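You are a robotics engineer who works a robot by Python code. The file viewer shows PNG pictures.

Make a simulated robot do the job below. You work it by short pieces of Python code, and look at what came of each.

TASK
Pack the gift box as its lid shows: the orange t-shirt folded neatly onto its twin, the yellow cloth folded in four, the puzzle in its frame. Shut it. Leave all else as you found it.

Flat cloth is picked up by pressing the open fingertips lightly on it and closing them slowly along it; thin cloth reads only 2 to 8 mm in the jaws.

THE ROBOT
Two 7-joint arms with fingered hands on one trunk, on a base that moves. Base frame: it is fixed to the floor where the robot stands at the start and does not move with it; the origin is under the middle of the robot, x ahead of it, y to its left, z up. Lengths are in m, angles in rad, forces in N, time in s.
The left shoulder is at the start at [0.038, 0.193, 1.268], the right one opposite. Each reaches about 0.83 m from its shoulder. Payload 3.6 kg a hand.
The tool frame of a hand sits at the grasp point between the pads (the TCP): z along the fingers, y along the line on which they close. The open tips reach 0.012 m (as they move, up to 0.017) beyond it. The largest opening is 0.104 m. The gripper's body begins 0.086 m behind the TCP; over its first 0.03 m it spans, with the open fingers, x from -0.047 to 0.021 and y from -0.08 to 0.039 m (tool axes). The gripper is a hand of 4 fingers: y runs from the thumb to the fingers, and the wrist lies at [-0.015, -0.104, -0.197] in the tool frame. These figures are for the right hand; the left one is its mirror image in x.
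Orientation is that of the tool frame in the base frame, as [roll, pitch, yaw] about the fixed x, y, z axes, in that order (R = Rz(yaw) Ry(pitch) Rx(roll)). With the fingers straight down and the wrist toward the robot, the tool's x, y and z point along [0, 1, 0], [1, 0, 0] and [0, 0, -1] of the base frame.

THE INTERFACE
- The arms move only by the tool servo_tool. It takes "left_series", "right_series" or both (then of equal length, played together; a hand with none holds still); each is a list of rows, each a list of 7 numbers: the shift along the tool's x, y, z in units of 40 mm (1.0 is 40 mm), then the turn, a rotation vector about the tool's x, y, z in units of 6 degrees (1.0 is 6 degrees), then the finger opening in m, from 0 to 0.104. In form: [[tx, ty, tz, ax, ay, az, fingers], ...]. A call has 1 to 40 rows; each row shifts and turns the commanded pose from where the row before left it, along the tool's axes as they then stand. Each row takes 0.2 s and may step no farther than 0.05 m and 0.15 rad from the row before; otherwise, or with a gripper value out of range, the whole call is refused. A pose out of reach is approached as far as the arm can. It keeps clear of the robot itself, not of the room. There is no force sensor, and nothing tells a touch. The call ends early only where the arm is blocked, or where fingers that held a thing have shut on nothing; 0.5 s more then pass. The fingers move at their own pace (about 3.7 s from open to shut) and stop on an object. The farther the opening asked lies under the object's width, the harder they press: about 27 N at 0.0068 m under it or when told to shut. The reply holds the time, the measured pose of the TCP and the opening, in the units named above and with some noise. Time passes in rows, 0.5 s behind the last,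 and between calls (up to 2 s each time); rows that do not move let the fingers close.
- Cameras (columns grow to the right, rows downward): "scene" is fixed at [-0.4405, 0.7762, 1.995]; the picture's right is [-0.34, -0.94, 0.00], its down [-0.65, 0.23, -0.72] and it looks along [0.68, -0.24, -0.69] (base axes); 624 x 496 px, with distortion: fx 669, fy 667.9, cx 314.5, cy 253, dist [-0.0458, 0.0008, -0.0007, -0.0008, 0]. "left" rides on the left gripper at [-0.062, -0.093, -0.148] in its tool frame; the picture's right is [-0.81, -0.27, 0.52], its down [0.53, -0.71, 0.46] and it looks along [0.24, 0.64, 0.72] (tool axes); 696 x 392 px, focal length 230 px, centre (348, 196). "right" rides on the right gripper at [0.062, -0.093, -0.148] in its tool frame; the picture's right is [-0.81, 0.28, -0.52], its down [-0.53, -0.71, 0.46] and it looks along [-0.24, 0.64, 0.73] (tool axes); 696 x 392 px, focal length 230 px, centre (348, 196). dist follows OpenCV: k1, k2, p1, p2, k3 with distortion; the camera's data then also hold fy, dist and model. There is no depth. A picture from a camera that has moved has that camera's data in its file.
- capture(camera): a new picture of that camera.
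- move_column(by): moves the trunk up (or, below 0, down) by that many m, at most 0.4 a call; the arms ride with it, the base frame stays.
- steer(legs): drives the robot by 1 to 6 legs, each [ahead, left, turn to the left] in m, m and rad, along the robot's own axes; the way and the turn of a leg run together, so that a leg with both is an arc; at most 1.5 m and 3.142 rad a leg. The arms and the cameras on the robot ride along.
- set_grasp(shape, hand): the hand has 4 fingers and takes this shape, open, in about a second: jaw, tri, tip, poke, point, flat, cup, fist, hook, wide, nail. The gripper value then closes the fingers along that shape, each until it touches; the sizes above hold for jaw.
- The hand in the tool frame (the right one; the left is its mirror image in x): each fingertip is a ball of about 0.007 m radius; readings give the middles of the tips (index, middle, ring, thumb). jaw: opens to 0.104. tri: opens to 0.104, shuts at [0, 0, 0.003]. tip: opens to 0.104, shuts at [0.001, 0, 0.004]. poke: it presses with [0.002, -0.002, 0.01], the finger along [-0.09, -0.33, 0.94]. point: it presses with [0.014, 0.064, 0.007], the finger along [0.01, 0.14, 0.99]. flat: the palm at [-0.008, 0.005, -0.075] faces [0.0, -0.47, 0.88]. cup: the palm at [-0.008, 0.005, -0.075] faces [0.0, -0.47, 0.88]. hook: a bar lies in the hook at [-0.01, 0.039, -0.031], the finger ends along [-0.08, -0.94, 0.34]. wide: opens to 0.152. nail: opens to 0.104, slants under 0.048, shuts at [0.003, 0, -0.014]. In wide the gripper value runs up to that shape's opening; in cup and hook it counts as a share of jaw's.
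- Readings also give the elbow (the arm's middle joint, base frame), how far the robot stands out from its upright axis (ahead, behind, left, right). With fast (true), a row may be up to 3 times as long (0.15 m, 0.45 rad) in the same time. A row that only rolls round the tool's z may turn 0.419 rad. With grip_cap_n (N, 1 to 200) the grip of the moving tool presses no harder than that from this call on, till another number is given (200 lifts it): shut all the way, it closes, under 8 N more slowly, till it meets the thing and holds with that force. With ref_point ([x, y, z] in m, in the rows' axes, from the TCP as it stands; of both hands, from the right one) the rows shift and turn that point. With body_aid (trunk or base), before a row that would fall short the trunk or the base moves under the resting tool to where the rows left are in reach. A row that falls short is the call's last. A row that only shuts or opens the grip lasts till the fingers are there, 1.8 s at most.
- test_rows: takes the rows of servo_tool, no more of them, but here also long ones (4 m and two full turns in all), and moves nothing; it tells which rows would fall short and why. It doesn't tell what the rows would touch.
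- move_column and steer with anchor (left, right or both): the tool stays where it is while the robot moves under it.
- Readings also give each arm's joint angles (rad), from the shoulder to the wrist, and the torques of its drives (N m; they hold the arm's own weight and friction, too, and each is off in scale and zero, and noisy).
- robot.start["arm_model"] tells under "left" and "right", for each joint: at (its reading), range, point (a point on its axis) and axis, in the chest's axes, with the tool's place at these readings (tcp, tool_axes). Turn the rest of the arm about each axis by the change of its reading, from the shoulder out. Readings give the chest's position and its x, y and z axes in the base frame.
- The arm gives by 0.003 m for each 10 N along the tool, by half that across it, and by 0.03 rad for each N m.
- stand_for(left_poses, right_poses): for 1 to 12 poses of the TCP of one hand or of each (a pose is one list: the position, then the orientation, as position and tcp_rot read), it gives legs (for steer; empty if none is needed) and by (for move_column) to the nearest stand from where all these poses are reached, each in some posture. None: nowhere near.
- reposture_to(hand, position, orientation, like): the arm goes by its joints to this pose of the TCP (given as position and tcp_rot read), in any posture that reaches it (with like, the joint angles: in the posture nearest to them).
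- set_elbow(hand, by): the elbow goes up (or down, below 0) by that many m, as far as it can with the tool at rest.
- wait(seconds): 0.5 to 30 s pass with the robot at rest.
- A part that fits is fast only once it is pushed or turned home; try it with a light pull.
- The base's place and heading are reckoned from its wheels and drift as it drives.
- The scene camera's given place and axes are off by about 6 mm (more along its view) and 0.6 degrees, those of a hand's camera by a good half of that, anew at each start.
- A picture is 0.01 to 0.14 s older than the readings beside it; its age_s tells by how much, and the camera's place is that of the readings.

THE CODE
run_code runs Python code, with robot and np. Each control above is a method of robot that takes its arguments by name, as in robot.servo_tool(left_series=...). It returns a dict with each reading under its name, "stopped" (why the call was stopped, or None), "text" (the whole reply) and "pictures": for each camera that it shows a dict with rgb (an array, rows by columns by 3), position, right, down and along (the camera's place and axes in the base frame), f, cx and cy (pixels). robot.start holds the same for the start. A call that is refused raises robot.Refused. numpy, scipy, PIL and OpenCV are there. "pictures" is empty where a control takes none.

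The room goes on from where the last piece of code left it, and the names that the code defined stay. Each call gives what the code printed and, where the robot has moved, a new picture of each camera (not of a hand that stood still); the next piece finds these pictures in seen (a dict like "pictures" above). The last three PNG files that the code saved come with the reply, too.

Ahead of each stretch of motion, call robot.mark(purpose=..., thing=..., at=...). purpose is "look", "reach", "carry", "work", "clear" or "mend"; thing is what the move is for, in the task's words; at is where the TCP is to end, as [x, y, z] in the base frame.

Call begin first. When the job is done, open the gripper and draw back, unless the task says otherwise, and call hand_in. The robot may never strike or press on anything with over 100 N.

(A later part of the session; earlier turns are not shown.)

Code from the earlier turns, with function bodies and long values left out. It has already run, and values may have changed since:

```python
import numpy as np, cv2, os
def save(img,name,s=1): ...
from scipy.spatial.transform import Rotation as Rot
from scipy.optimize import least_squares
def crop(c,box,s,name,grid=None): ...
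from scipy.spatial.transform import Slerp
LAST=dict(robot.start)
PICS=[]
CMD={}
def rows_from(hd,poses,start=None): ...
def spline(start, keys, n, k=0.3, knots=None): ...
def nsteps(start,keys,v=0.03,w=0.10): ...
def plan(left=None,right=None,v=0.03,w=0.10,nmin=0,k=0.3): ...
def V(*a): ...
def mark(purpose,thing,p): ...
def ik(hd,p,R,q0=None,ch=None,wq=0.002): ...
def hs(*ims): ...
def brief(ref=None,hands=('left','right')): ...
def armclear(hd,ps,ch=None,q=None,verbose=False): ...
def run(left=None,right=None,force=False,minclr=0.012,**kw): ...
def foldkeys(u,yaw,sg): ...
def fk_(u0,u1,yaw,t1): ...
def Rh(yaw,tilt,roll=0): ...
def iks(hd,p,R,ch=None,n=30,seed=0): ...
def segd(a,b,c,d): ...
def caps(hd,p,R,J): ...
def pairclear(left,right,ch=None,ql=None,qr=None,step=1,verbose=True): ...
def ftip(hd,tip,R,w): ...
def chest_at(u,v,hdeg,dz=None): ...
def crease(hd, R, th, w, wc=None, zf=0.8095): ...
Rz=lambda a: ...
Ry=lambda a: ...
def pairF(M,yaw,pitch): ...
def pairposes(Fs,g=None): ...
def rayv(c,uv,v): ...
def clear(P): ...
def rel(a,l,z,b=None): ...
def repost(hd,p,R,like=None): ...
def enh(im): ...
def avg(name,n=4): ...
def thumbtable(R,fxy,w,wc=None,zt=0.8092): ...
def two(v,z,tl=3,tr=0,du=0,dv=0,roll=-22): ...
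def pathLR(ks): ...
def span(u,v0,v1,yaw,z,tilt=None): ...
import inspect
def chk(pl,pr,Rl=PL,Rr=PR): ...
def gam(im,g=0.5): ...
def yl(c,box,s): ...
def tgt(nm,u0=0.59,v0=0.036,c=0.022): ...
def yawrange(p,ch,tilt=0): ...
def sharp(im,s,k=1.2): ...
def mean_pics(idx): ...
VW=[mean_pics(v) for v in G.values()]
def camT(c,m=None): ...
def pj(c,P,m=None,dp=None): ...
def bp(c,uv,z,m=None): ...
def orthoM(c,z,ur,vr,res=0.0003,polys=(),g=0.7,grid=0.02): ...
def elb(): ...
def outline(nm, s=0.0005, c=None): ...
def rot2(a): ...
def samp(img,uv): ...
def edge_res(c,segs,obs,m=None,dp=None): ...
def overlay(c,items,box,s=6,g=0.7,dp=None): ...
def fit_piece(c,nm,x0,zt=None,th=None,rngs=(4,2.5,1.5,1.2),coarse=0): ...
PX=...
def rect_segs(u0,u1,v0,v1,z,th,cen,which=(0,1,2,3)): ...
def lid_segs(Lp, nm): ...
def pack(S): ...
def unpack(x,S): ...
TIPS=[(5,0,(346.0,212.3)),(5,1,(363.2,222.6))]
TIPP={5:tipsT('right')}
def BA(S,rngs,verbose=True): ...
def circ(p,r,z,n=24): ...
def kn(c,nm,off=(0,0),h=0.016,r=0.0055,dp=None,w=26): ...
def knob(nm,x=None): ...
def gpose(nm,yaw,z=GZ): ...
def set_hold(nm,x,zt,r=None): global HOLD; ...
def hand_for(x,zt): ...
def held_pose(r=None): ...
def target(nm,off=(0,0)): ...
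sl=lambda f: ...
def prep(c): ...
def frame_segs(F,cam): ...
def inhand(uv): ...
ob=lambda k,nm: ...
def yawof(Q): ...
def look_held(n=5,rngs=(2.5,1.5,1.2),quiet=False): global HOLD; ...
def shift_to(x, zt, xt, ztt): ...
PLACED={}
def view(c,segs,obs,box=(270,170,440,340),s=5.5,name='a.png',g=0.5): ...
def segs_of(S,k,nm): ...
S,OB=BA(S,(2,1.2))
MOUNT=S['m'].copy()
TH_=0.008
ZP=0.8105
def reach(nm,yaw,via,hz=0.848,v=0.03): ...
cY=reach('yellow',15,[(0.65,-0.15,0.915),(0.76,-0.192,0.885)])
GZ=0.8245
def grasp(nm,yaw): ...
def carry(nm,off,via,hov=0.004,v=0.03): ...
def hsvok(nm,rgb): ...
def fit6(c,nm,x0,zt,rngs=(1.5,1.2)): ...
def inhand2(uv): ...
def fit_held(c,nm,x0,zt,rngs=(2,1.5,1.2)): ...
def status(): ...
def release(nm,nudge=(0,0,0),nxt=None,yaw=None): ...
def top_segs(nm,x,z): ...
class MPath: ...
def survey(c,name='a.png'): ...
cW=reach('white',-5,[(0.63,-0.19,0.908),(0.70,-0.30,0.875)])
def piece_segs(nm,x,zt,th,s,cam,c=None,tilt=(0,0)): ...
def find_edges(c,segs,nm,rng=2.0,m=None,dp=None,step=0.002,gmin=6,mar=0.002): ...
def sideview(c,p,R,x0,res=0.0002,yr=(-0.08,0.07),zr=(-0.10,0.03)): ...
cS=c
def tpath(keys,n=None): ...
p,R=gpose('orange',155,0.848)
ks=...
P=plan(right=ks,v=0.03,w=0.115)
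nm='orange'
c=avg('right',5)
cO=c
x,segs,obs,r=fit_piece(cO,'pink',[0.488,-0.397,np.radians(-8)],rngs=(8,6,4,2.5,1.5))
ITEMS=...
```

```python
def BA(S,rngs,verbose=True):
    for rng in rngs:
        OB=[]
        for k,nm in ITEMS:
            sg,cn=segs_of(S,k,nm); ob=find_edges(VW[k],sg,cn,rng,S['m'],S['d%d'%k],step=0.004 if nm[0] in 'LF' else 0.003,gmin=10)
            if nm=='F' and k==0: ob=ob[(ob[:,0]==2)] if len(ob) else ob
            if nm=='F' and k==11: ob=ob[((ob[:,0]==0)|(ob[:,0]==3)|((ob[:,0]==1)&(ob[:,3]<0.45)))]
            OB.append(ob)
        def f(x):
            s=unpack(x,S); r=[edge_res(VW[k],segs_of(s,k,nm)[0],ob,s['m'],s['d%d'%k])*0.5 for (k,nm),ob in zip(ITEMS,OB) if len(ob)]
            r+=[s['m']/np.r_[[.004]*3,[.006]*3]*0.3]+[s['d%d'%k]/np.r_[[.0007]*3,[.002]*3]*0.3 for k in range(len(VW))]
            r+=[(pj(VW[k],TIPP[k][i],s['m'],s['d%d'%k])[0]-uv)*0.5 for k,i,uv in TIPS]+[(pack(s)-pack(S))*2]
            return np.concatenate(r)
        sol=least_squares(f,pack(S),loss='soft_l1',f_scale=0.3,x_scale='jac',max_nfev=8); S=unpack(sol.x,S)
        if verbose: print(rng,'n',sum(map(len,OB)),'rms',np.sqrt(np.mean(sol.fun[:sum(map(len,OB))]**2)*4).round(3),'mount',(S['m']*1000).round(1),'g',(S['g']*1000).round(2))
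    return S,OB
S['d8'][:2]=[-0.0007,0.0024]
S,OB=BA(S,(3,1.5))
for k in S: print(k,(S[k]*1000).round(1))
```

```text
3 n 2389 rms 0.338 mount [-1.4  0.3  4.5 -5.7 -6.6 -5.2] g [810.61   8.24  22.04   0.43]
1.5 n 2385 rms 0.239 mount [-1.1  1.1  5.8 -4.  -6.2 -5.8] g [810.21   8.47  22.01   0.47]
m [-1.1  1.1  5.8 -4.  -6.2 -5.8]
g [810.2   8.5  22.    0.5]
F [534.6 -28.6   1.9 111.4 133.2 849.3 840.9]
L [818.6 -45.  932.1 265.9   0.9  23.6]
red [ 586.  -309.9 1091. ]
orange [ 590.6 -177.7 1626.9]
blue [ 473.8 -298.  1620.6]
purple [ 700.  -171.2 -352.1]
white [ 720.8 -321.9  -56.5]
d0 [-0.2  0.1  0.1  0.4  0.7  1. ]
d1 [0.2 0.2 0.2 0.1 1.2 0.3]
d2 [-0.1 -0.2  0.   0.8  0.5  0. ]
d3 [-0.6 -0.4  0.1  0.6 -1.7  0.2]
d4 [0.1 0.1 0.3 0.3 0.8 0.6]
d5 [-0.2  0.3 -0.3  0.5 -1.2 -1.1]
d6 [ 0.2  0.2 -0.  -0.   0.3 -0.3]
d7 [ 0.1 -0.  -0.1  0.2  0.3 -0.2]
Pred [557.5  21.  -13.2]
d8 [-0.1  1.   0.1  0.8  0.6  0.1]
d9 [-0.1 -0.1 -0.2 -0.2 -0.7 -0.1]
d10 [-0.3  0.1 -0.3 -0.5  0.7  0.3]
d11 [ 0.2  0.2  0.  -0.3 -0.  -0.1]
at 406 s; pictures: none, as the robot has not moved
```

```python
offs={k:PLACED[k]-target(k) for k in PLACED}
MOUNT=S['m'].copy(); CELL=0.022; SH=0.00045; ZP=0.8101; ZF=0.8413; ZT=0.8494; FR=S['F'][:3].copy()
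PLACED={k:target(k)+v for k,v in offs.items()}
for nm in ('purple','blue'): PX[nm]=S[nm].copy()
PX['green']=fit_piece(cY,'green',PX['green'],rngs=(2,1.2))[0]
PX['orange']=fit_piece(cO,'orange',PX['orange'],rngs=(2.5,1.5,1.2))[0]; print(PX['orange'],S['orange'])
def frame_ref(c):
    cam=camT(c)[0]; d=np.zeros(3); F=S['F']; sg=lambda d:frame_segs(np.r_[F[:3]+d,F[3:]],cam)
    for rng in (2.5,1.2):
        obs=find_edges(c,sg(d),'F',rng,step=0.003)
        if len(obs)<5: return d,obs
        d=least_squares(lambda d:np.r_[edge_res(c,sg(d),obs),d*[200,200,300]],d,loss='soft_l1',f_scale=0.3,x_scale=[.001,.001,.01]).x
    print('frame seen off by',(d*[1000,1000,57.3]).round(1),np.bincount(obs[:,0].astype(int),minlength=4),edge_res(c,sg(d),obs).std().round(2)); return d,obs
GZ=0.8243
c,rs,n=grasp('orange',155)
if LAST['right_width']>0.002 and rs<0.55 and n>20:
    c,x,zt=carry('orange',(0.0002,-0.003),[(0.572,-0.175,0.905),(0.54,-0.125,0.92),(0.505,-0.05,0.915)],v=0.022)
    print('kin',(np.r_[held_pose()[0][:2],yawof(held_pose()[1])]-target('orange'))*[1000,1000,57.3]); d,_=frame_ref(c)
```

```text
[ 0.5908 -0.1791  1.6286] [ 0.5906 -0.1777  1.6269]
gripped w 0.0065 moved [-0.5 -0.7 -4.8] 54 0.4 [[0.009, 0.0052, 0.0033], [-0.009, 0.0091, 0.0038], [-0.0255, -0.0071, -0.061], [0.0016, -0.0108, 0.0025]]
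over wall 0.015 arm ((np.float64(0.067), 0, array([ 0.522, -0.091,  0.919])), np.float64(0.0001)) pair 0.111
elbow [ 0.397 -0.369  1.161] out 0.48 q [ 1.71  0.85 -1.85  2.19  0.92 -0.68  0.39]
w 0.0056
orange off target mm [ 0.6 -4.1] deg 2.9 bottom over floor 11.4 | vs hold [ 0.  -0.7] 2.7 n 54 rms 0.35
kin [ 0.6026 -3.3038  0.1572]
frame seen off by [-0.9 -0.8 -0. ] [28 21  0 11] 0.16
at 413 s; pictures: scene, right, b.png, a.png
```

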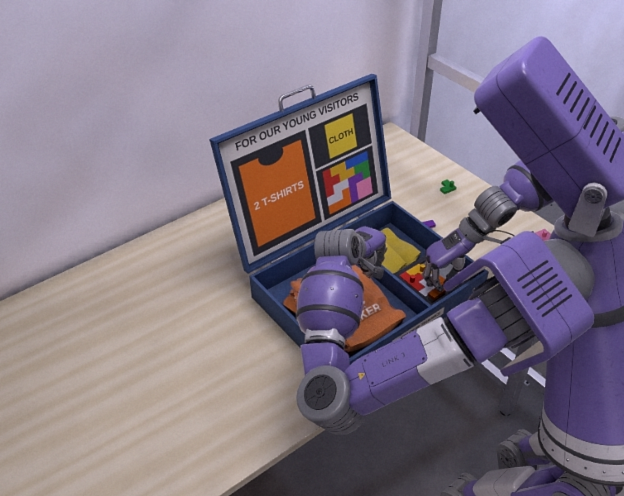

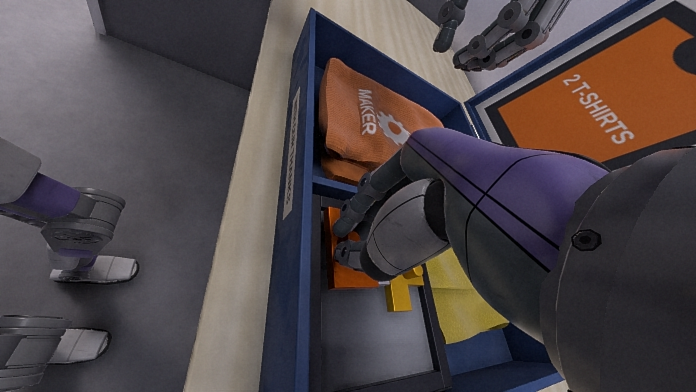

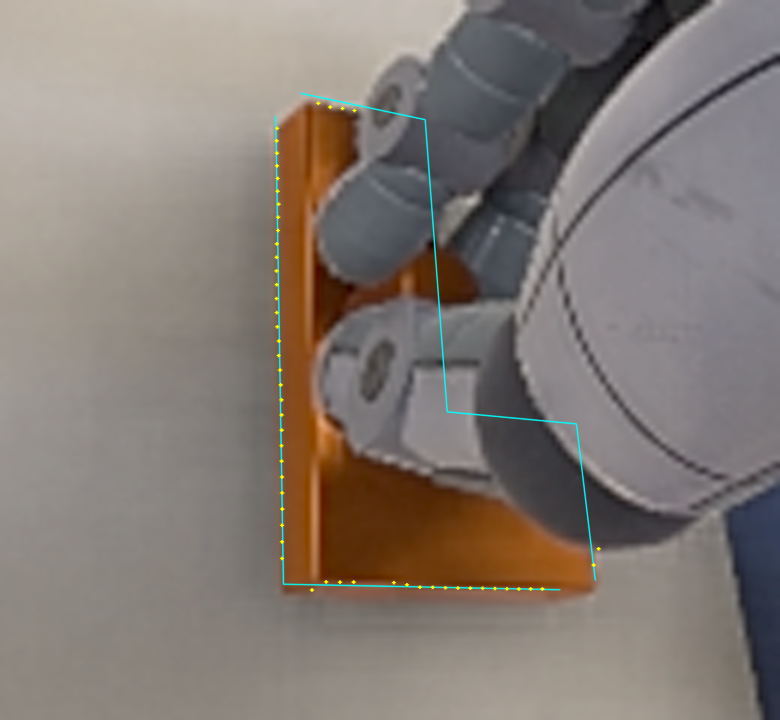

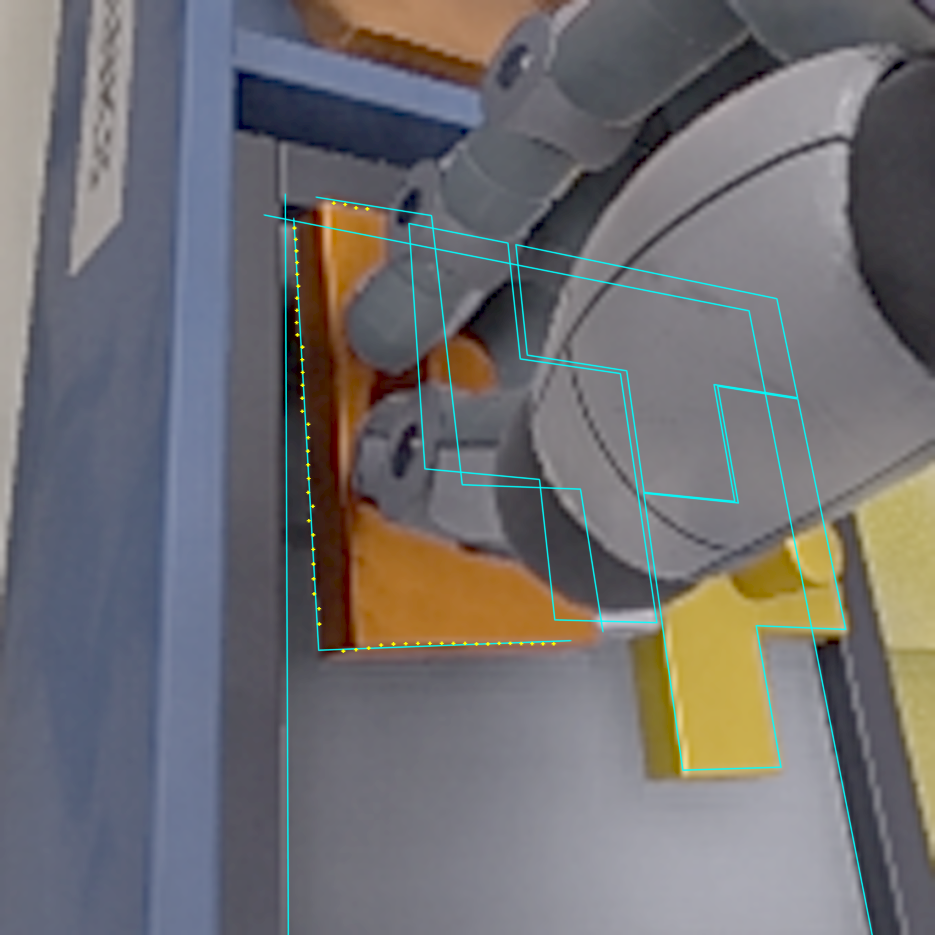

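```python
def recheck(n=6,box=(280,180,420,320),s=6.5):
    c,x,zt,segs,obs=look_held(n); d,fo=frame_ref(c); nm=HOLD['nm']; set_hold(nm,x,zt)
    rel=(x-target(nm)-d); print('=> relative to frame',(rel*[1000,1000,57.3]).round(1),'w',LAST['right_width'])
    cam=camT(c)[0]; it=[(segs,obs),(frame_segs(np.r_[S['F'][:3]+d,S['F'][3:]],cam),fo),(circ(knob(nm,x),0.006,zt+0.016),None),(top_segs(nm,x,zt),None)]
    save(hs(gam(crop(c,box,s,None),0.45),overlay(c,it,np.array(box),s,0.45)),'a.png'); return c,x,zt,d
set_hold('orange',x,zt)
k1=shift_to(x,zt,target('orange',(0.0002+d[0],-0.003+d[1])),ZT+TH_+0.002)
run(right=spline(CMD['right'],[k1],3))
c,x,zt,d=recheck(box=(295,185,415,320))
```

```text
orange off target mm [ 0.3 -3.6] deg -3.4 bottom over floor 9.7 | vs hold [0.3 0.2] -3.4 n 52 rms 0.30
frame seen off by [-0.6 -0.9 -0. ] [29 21  2 14] 0.29
=> relative to frame [ 0.9 -2.8 -3.3] w 0.0063
at 414 s; pictures: scene, a.png
```

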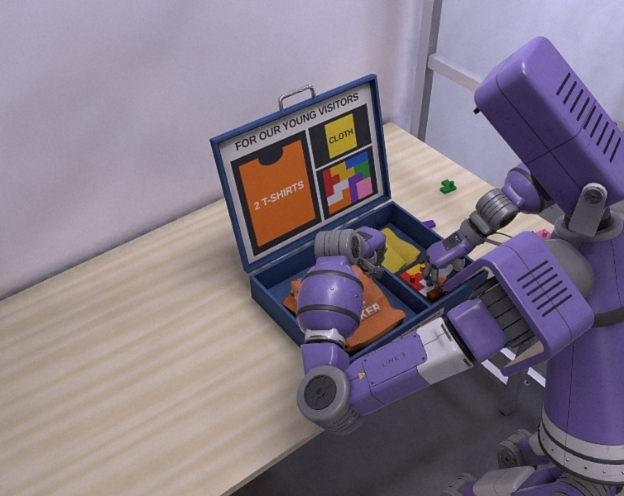

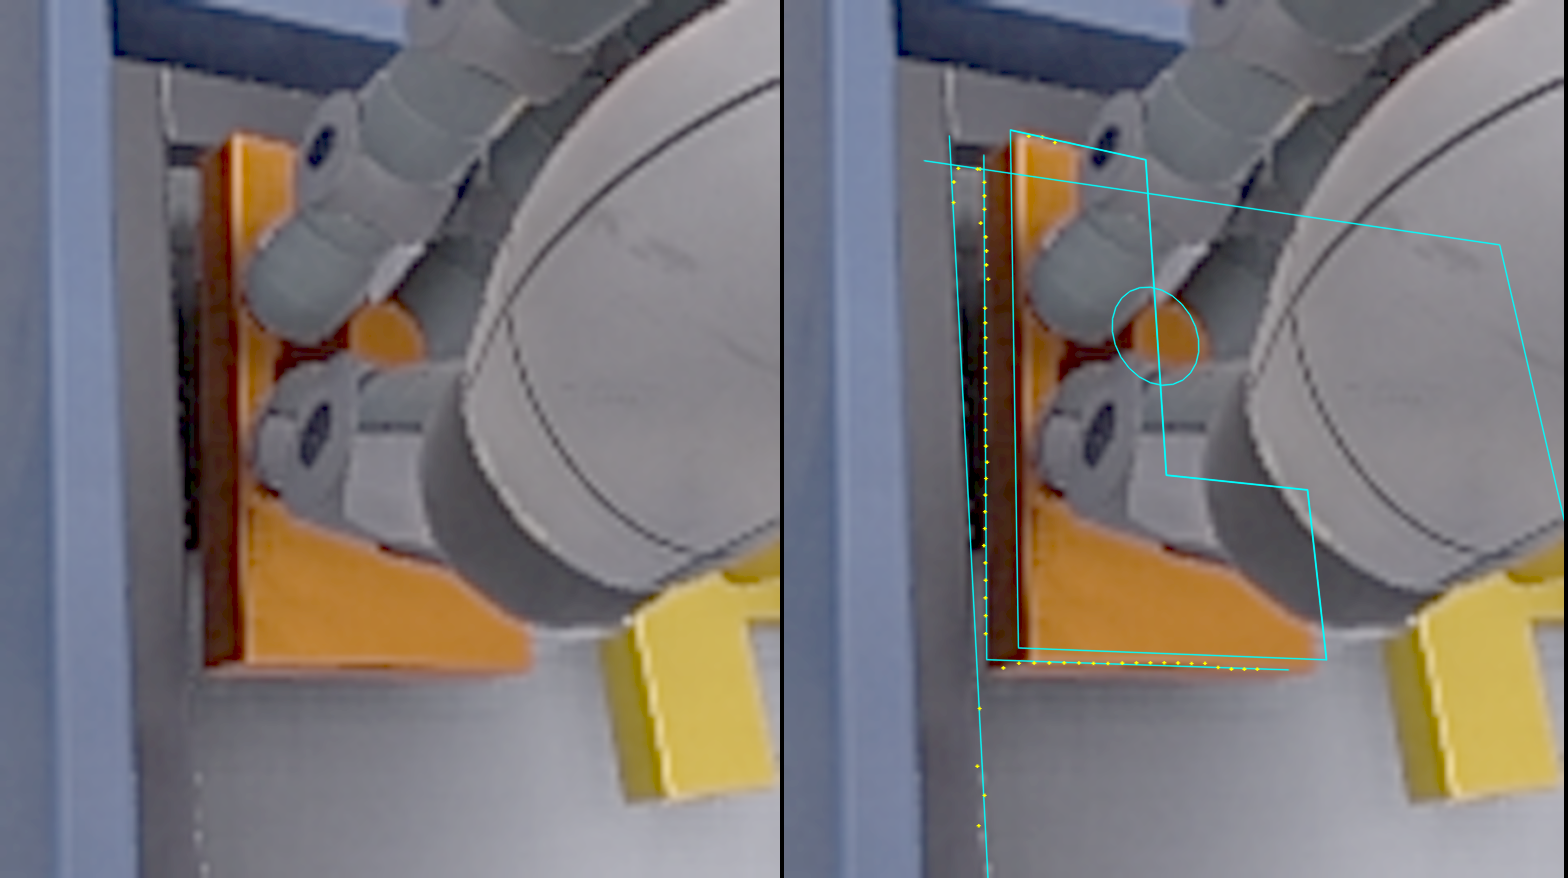

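```python
print(LAST['t'],LAST['right_fingertips'])
for i in range(3):
    r=robot.capture(camera='right'); c_=r['pictures']['right']; hp,hQ=held_pose()
    xx,sg,o,rr=fit_held(c_,'orange',x,zt); print(r.get('t'),(xx-target('orange'))*[1000,1000,57.3],r.get('right_fingertips'),r.get('right_width'))
print([ (L['t'],L['right_width'],L['right_fingertips'][0][:2],L['right_fingertips'][1][:2],L['right_fingertips'][3][:2]) for n,c_,L in PICS if n=='right' and L['t']>356][::5])
```

```text
414.4 [[0.009, 0.0052, 0.0033], [-0.0084, 0.009, 0.0038], [-0.025, -0.0036, -0.0638], [-0.0003, -0.0107, 0.0023]]
None [ 0.2715 -3.6219 -3.3866] None None
None [ 0.2563 -3.6447 -3.4838] None None
None [ 0.2721 -3.6228 -3.3431] None None
[(357.0, 0.0055, [0.0089, 0.0071], [-0.0086, 0.0099], [0.0003, -0.0104]), (361.0, 0.0045, [0.0084, 0.0073], [-0.0094, 0.0094], [-0.0003, -0.0097]), (361.0, 0.0045, [0.0084, 0.0073], [-0.0094, 0.0094], [-0.0003, -0.0097]), (361.0, 0.0045, [0.0084, 0.0073], [-0.0094, 0.0094], [-0.0003, -0.0097]), (362.3, 0.0045, [0.0084, 0.0073], [-0.0094, 0.0094], [-0.0003, -0.0097]), (366.1, 0.0252, [0.0091, 0.0196], [-0.0103, 0.0203], [0.0, -0.0211]), (369.3, 0.0253, [0.0091, 0.0196], [-0.0103, 0.0203], [0.0, -0.0211]), (372.3, 0.0053, [0.0093, 0.0069], [-0.0075, 0.008], [0.0012, -0.0122]), (376.4, 0.0029, [0.0095, 0.0059], [-0.0089, 0.008], [-0.0003, -0.0115]), (376.4, 0.0029, [0.0095, 0.0059], [-0.0089, 0.008], [-0.0003, -0.0115]), (376.4, 0.0029, [0.0095, 0.0059], [-0.0089, 0.008], [-0.0003, -0.0115]), (377.7, 0.0036, [0.0095, 0.0059], [-0.0092, 0.0078], [-0.0003, -0.0115]), (378.8, 0.0042, [0.0077, 0.007], [-0.0092, 0.0066], [0.0005, -0.0125]), (382.7, 0.025, [0.0088, 0.0198], [-0.0073, 0.0193], [-0.0005, -0.021]), (385.7, 0.0251, [0.0088, 0.0198], [-0.0073, 0.0193], [-0.0005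, -0.021]), (388.7, 0.0041, [0.0086, 0.007], [-0.0087, 0.0081], [-0.0001, -0.0107]), (393.7, 0.0046, [0.0085, 0.0072], [-0.0092, 0.0093], [-0.0001, -0.0107]), (393.7, 0.0046, [0.0085, 0.0072], [-0.0092, 0.0093], [-0.0001, -0.0107]), (393.7, 0.0046, [0.0085, 0.0072], [-0.0092, 0.0093], [-0.0001, -0.0107]), (395.4, 0.0046, [0.0085, 0.0072], [-0.0084, 0.0076], [-0.0001, -0.0107]), (399.3, 0.0257, [0.008, 0.0207], [-0.0091, 0.0205], [-0.0001, -0.0202]), (405.5, 0.0257, [0.008, 0.0207], [-0.0091, 0.0205], [-0.0001, -0.0202]), (408.4, 0.0065, [0.009, 0.0052], [-0.009, 0.0091], [0.0016, -0.0108]), (413.3, 0.0056, [0.009, 0.0052], [-0.0084, 0.0088], [-0.0003, -0.0107]), (413.3, 0.0056, [0.009, 0.0052], [-0.0084, 0.0088], [-0.0003, -0.0107]), (414.4, 0.0063, [0.009, 0.0052], [-0.0084, 0.009], [-0.0003, -0.0107])]
at 414 s; pictures: none, as the robot has not moved
```

```python
k1=shift_to(x,zt,target('orange',(0.0000+d[0],-0.003+d[1])),ZT+TH_+0.0025)
run(right=spline(CMD['right'],[k1],4))
c,x,zt,d=recheck(box=(295,185,415,320))
```

```text
orange off target mm [-1. -4.] deg -0.1 bottom over floor 11.3 | vs hold [-0.2 -0.1] -0.0 n 55 rms 0.36
frame seen off by [-1.1 -0.8 -0. ] [29 21  1 12] 0.26
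=> relative to frame [ 0.1 -3.3 -0.1] w 0.0063
at 416 s; pictures: scene, right, a.png
```

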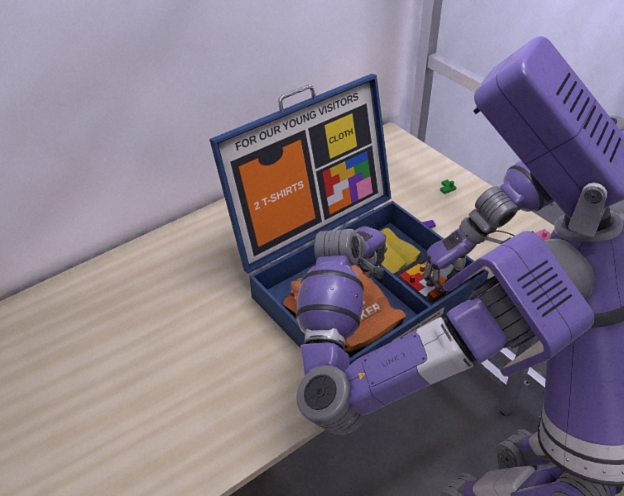

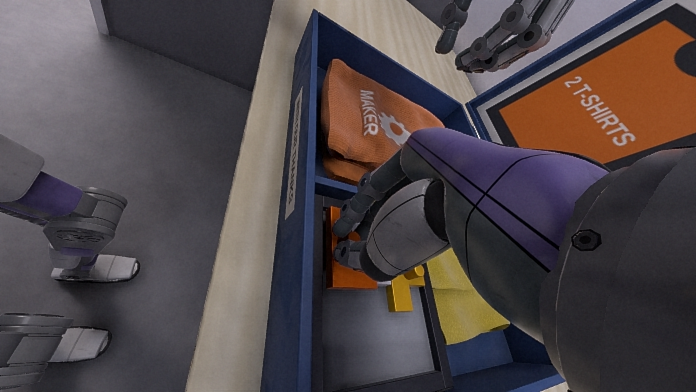

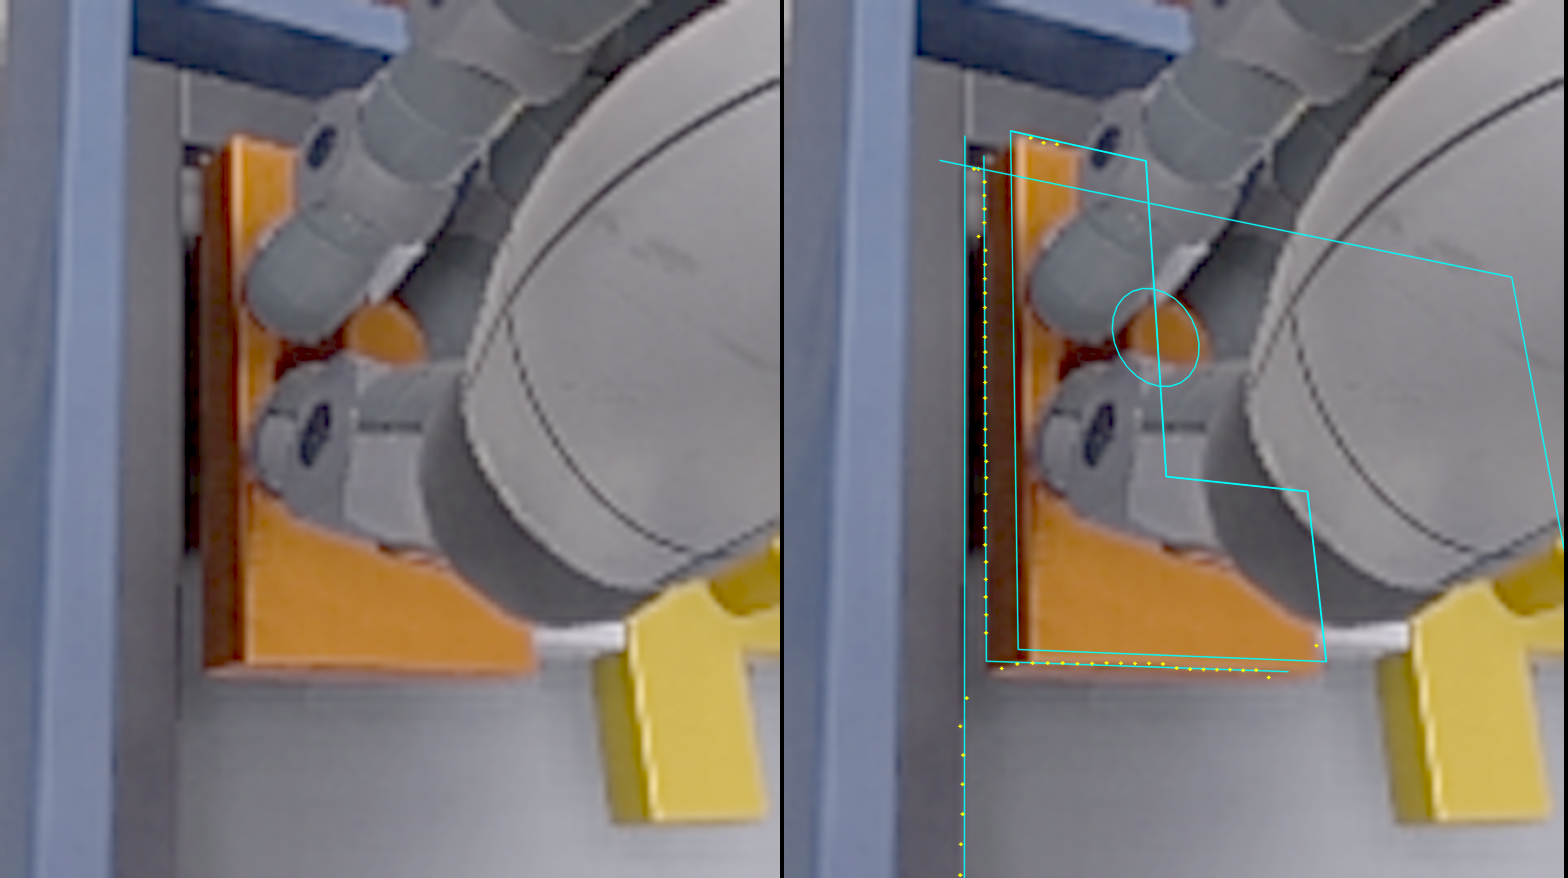

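```python
p,R,w=CMD['right']; ref=LAST
run(right=[(p+V(0.0003,0,-0.002),R,0),(p+V(0.0004,0,-0.0045),R,0),(p+V(0.0004,0,-0.0065),R,0)]); brief(ref,('right',))
def status(box=(285,180,415,320)):
    hp,hQ=held_pose(); x=np.r_[hp[:2],yawof(hQ)]; print('kin off',((x-target(HOLD['nm']))*[1000,1000,57.3]).round(1),'bottom %.1f'%((hp[2]-TH_-ZF)*1000))
    c=avg('right',5); it=[(top_segs(HOLD['nm'],x,hp[2]),None),(circ(knob(HOLD['nm'],x),0.006,hp[2]+0.016),None)]
    save(hs(gam(crop(c,box,6,None),0.45),overlay(c,it,np.array(box),6,0.45)),'a.png'); return c
c=status()
```

```text
right [ 0.4894 -0.      0.8682] err [ 0.6 -0.6 -0.9] w 0.0063 F [-0.3 -0.3  0.3] tipz [0.8581 0.8573 0.9249 0.8589]
kin off [-1.  -4.3 -0.2] bottom 4.4
at 417 s; pictures: scene, right, a.png
```

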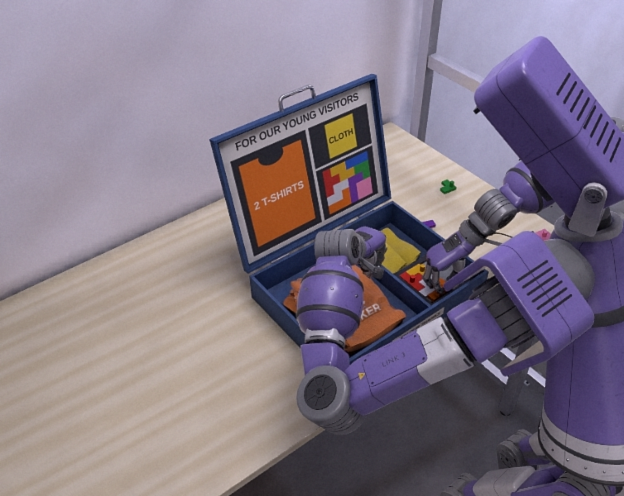

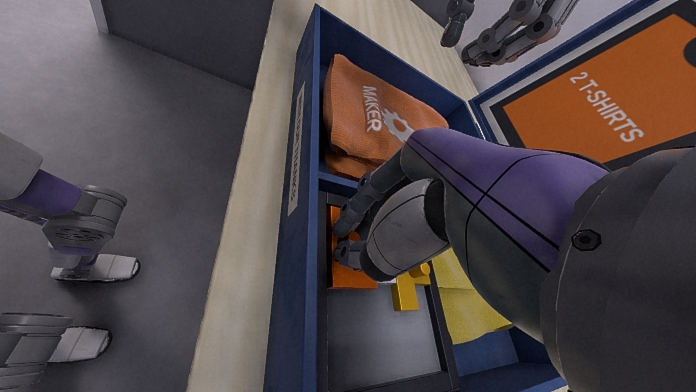

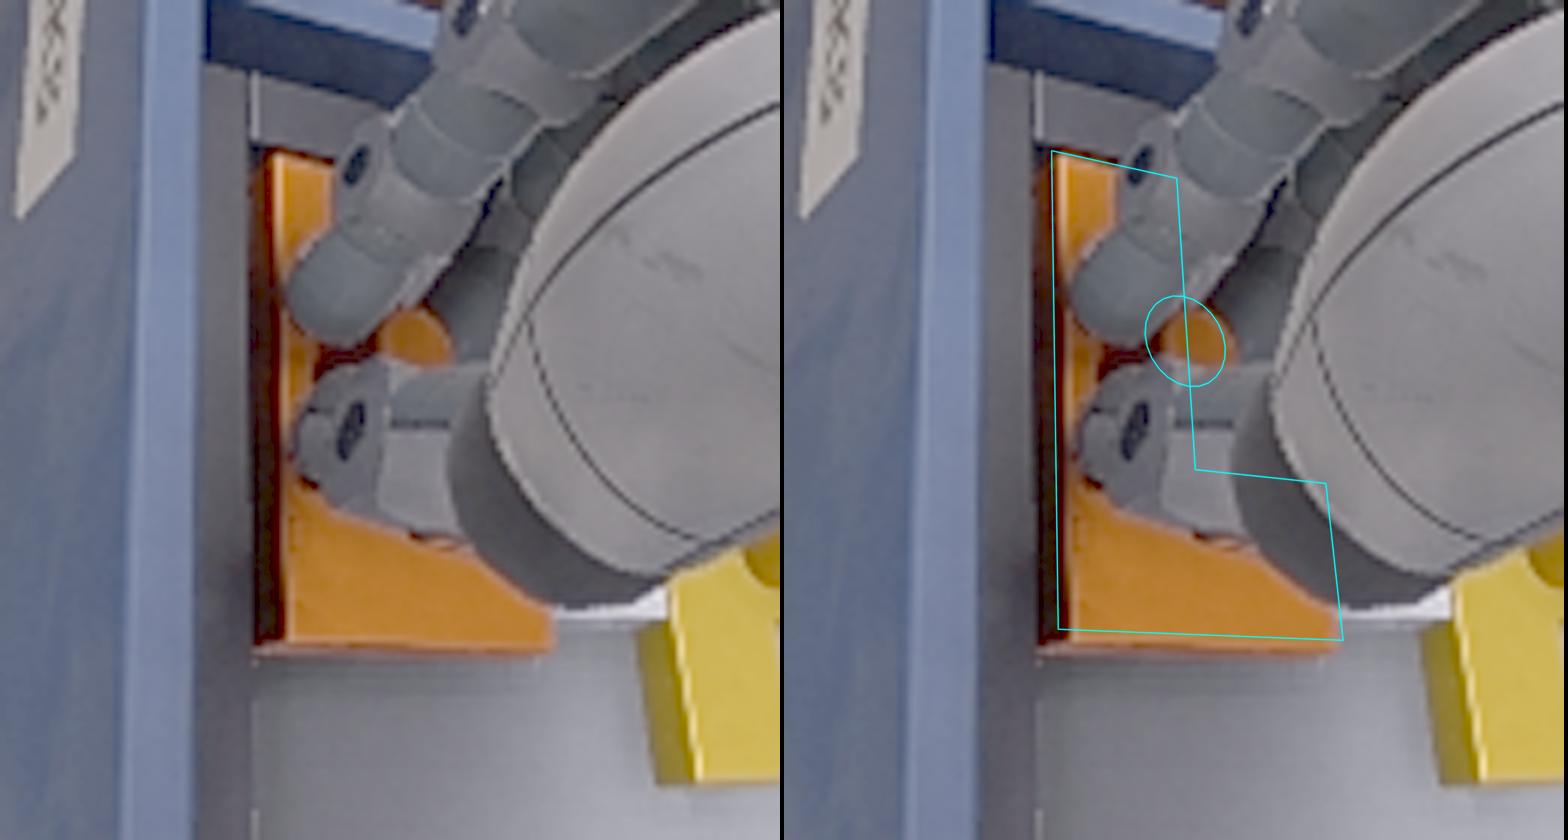

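```python
p,R,w=CMD['right']
run(right=[(p+V(0,0,-0.002),R,0),(p+V(0.0002,0.0005,-0.0034),R,0),(p+V(0.0003,0.0028,-0.0035),R,0)])
c,_=release('orange',(0,0.0019,-0.0004),(0.555,-0.10,0.914),yaw=28); d,_=frame_ref(c)
```

```text
red [ 0.1  0.5 -0.2] 78 0.35
   yellow [ 1.   1.1 -0.3] 77 0.58
   white [0.9 0.5 0.2] 80 0.09
   orange [1.4 0.2 1.1] 77 0.37
frame seen off by [ 0.1 -0.4 -0. ] [33 19  0 20] 0.06
at 422 s; pictures: scene, right, a.png
```

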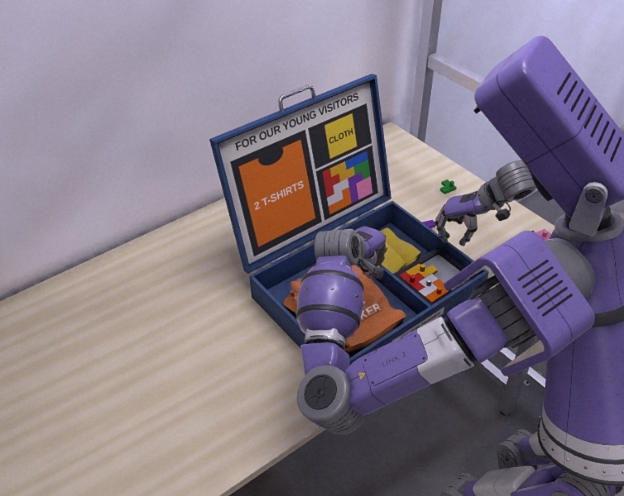

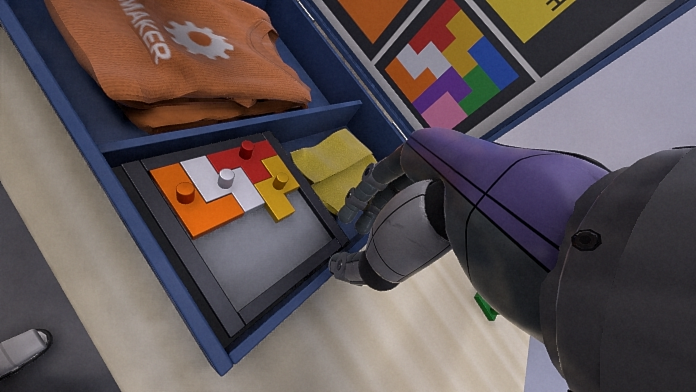

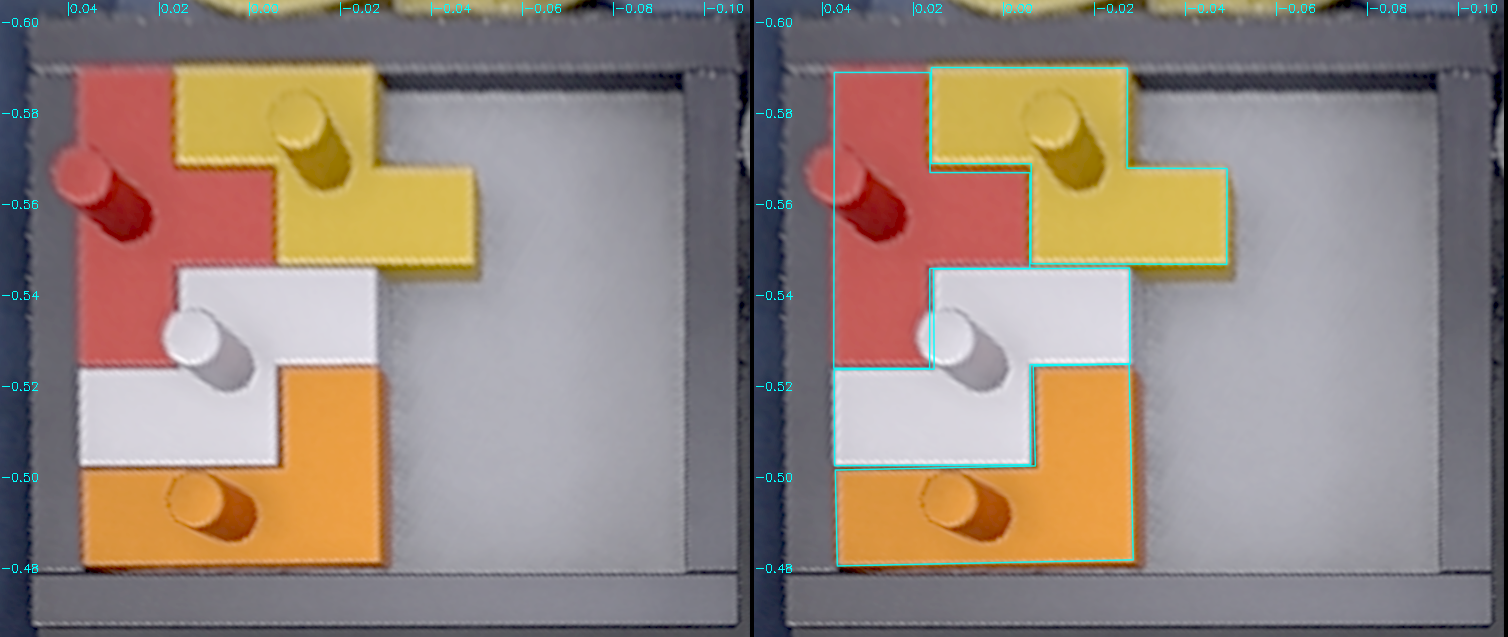

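```python
PLACED['red']=target('red',(0.0008,0.0005))
cP=reach('purple',2,[(0.63,-0.155,0.905),(0.688,-0.167,0.878)])
```

```text
arm ((np.float64(0.05), 0, array([ 0.596, -0.137,  0.911])), np.float64(0.0))
elbow [ 0.393 -0.367  1.143] out 0.47 q [ 1.6   0.84 -1.64  1.64  0.69 -0.87  1.12]
purple [ 0.7    -0.1718] -20.2 66 0.18
at 424 s; pictures: scene, right, a.png
```

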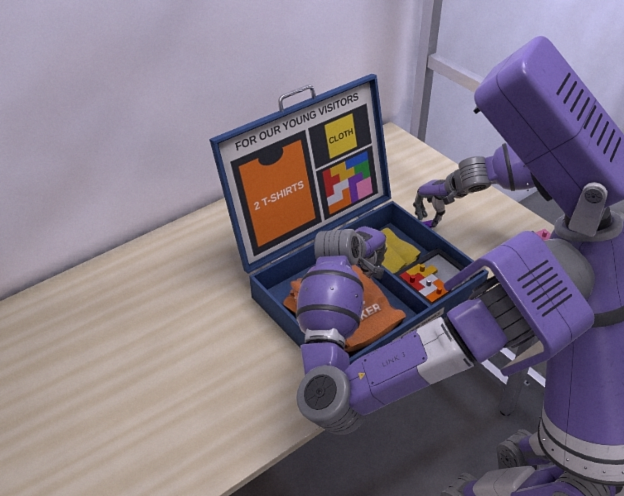

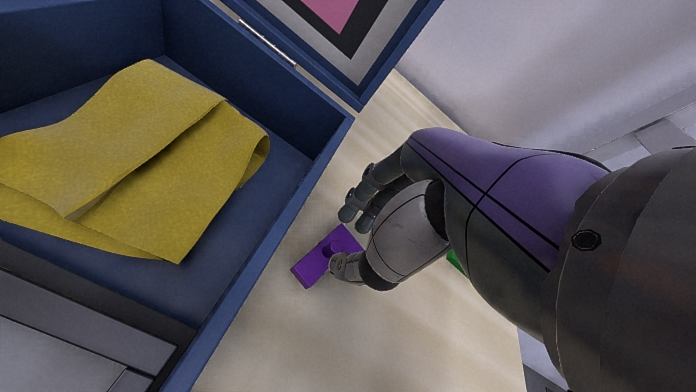

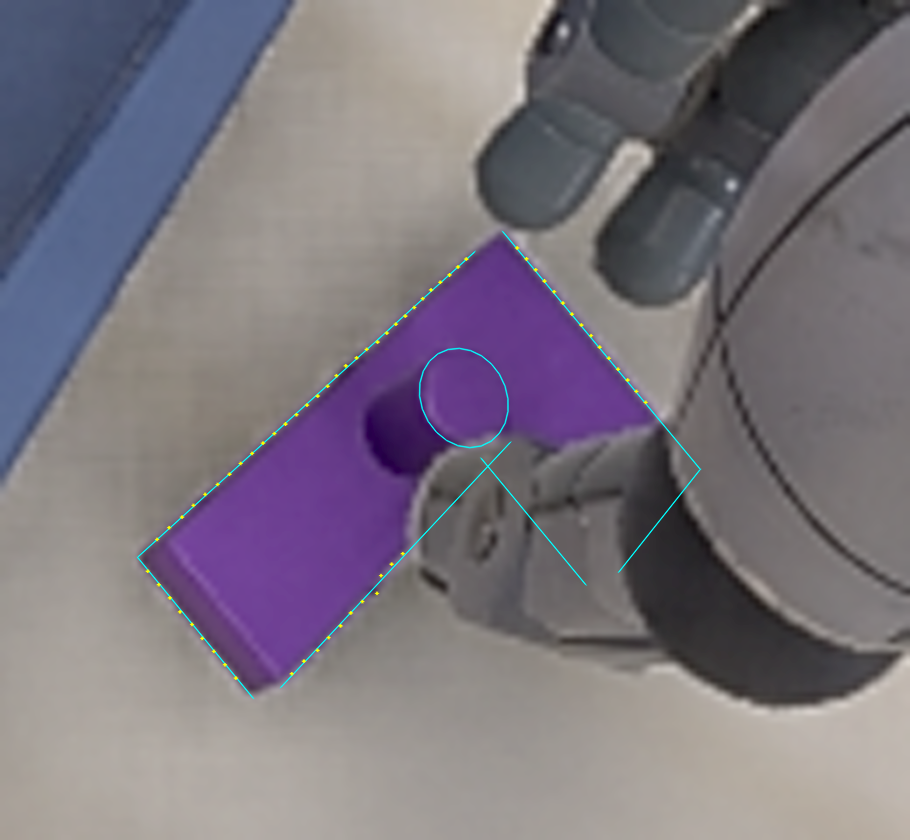

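```python
import inspect
c,rs,n=grasp('purple',2); print(rs,n)
```

```text
gripped w 0.0059 moved [-0.2  0.  -1.7] 38 0.23 [[0.0088, 0.0091, 0.0035], [-0.0088, 0.0066, 0.0033], [-0.0258, -0.0062, -0.0609], [-0.0001, -0.0111, 0.0031]]
0.2262941268069525 38
at 427 s; pictures: scene, right, b.png
```

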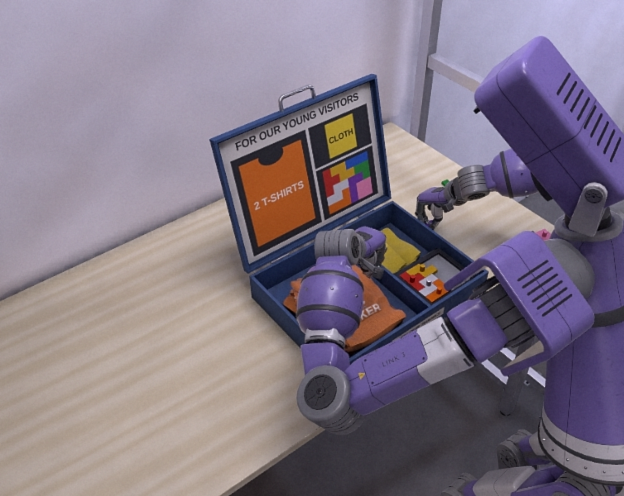

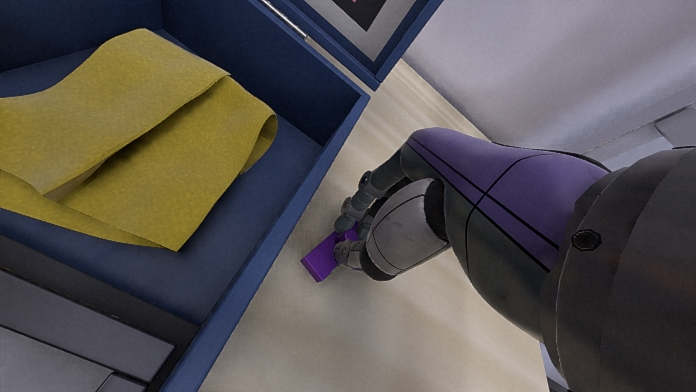

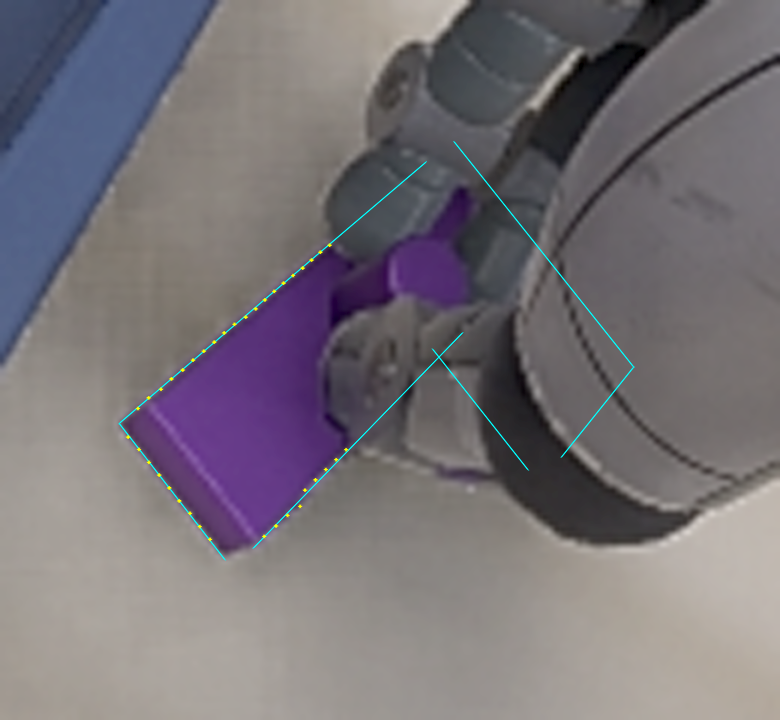

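```python
c,x,zt=carry('purple',(0.0005,-0.003),[(0.67,-0.178,0.905),(0.60,-0.135,0.922),(0.53,-0.07,0.916)])
c,x,zt,d=recheck()
```

```text
over wall -0.069 arm ((np.float64(0.055), 0, array([ 0.588, -0.125,  0.922])), np.float64(0.0)) pair 0.154
Traceback (most recent call last):
  File "code193", line 1, in <module>
    c,x,zt=carry('purple',(0.0005,-0.003),[(0.67,-0.178,0.905),(0.60,-0.135,0.922),(0.53,-0.07,0.916)])
           ~~~~~^^^^^^^^^^^^^^^^^^^^^^^^^^^^^^^^^^^^^^^^^^^^^^^^^^^^^^^^^^^^^^^^^^^^^^^^^^^^^^^^^^^^^^^
  File "code167", line 18, in carry
    assert lo>0.006
           ^^^^^^^^
AssertionError
at 427 s; pictures: none, as the robot has not moved
```

```python
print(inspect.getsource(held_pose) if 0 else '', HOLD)
import linecache
def wall_clear(nm,poses):
    p0,R0,_=CMD['right']; hp,hQ=held_pose(); o=outline(nm,SH)
    o=np.vstack([o[i]+(o[(i+1)%len(o)]-o[i])*f for i in range(len(o)) for f in np.linspace(0,1,6)])
    W=hp+np.c_[o,np.zeros(len(o))]@hQ.T; W[:,2]-=TH_
    L=(W-p0)@R0; best=(1,None)
    for p,R,w in poses:
        Q=p+L@R.T
        dv=np.maximum(np.maximum(-0.122-Q[:,1],Q[:,1]+0.110),0); dz=np.maximum(Q[:,2]-0.879,0); du=np.maximum(Q[:,0]-0.80,0)
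        dd=np.sqrt(dv**2+dz**2+du**2).min()
        if dd<best[0]: best=(dd,p.round(3))
    return best
def carry(nm,off,via,hov=0.004,v=0.03,dry=False):
    ph,Rp_=hand_for(target(nm,off),ZT+TH_+hov); p0,R0_,_=CMD['right']
    Rp_=Rh(np.degrees(np.arctan2(Rp_[1,1],Rp_[0,1])),0,0)
    sl=lambda f:Slerp([0,1],Rot.from_matrix([R0_,Rp_]))(f).as_matrix()
    pts=[p0,p0+V(0,0,0.025)]+[V(*q) for q in via]+[ph+V(0,-0.002,0.02),ph]; d=np.r_[0,np.cumsum(np.linalg.norm(np.diff(pts,axis=0),axis=1))]
    ks=[(q,sl(np.clip((f-0.02)/(d[-1]-0.045),0,1)),0) for q,f in zip(pts[1:],d[1:])]
    P=plan(right=ks,v=v); lo=wall_clear(nm,P['right'])
    print('wall',lo,'arm',armclear('right',P['right'][::2]+P['right'][-1:]),'pair',pairclear([CMD['left']],P['right'][-1:],verbose=False)[0],'end',ph,np.degrees(np.arctan2(Rp_[1,1],Rp_[0,1])).round(1),len(P['right']))
    if dry: print(robot.test_rows(right_series=rows_from('right',P['right']))['text'].split('\n')[0]); return P
    assert lo[0]>0.006
    mark('carry',nm+' puzzle piece',ph-V(0,0,0.012)); run(minclr=0.0,**P); elb(); print('w',LAST['right_width'])
    c,x,zt,segs,obs=look_held(6); view(c,segs,obs); return c,x,zt
P=carry('purple',(0.0005,-0.003),[(0.67,-0.172,0.905),(0.60,-0.135,0.922),(0.53,-0.07,0.916)],dry=True)
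```

```text
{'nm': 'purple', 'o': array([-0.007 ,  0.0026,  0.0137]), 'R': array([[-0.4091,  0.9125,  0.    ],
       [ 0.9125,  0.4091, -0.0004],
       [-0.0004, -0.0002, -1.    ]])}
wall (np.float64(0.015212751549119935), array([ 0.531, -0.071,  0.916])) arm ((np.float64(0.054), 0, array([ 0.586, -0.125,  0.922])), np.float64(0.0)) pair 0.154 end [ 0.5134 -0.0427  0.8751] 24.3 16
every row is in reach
at 427 s; pictures: scene
```

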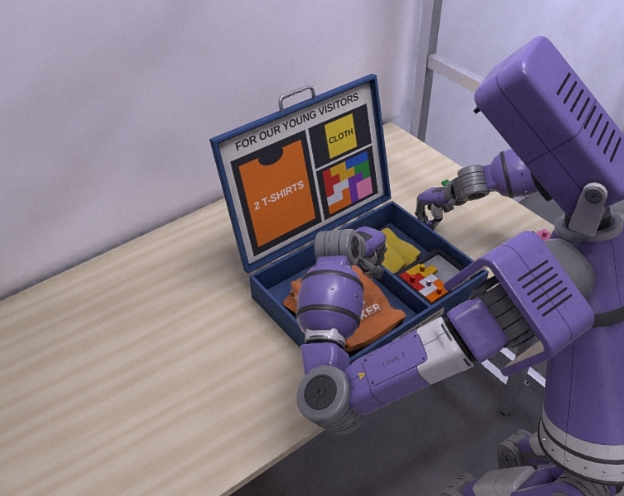

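```python
c,x,zt=carry('purple',(0.0005,-0.003),[(0.67,-0.172,0.905),(0.60,-0.135,0.922),(0.53,-0.07,0.916)])
c,x,zt,d=recheck()
```

```text
wall (np.float64(0.015212751549119935), array([ 0.531, -0.071,  0.916])) arm ((np.float64(0.054), 0, array([ 0.586, -0.125,  0.922])), np.float64(0.0)) pair 0.154 end [ 0.5134 -0.0427  0.8751] 24.3 16
elbow [ 0.376 -0.378  1.134] out 0.48 q [ 1.55  0.89 -1.73  2.31  0.43 -1.14  1.25]
w 0.0044
purple off target mm [ 0.6 -3.5] deg 2.9 bottom over floor 11.0 | vs hold [-0.3  0.4] 2.9 n 36 rms 0.52
purple off target mm [ 0.6 -3.5] deg 2.8 bottom over floor 11.0 | vs hold [-0.3  0.3] 2.8 n 36 rms 0.51
frame seen off by [-0.2 -0.5  0. ] [10  0  0 10] 0.19
=> relative to frame [ 0.8 -2.9  2.8] w 0.0044
at 431 s; pictures: scene, right, a.png
```

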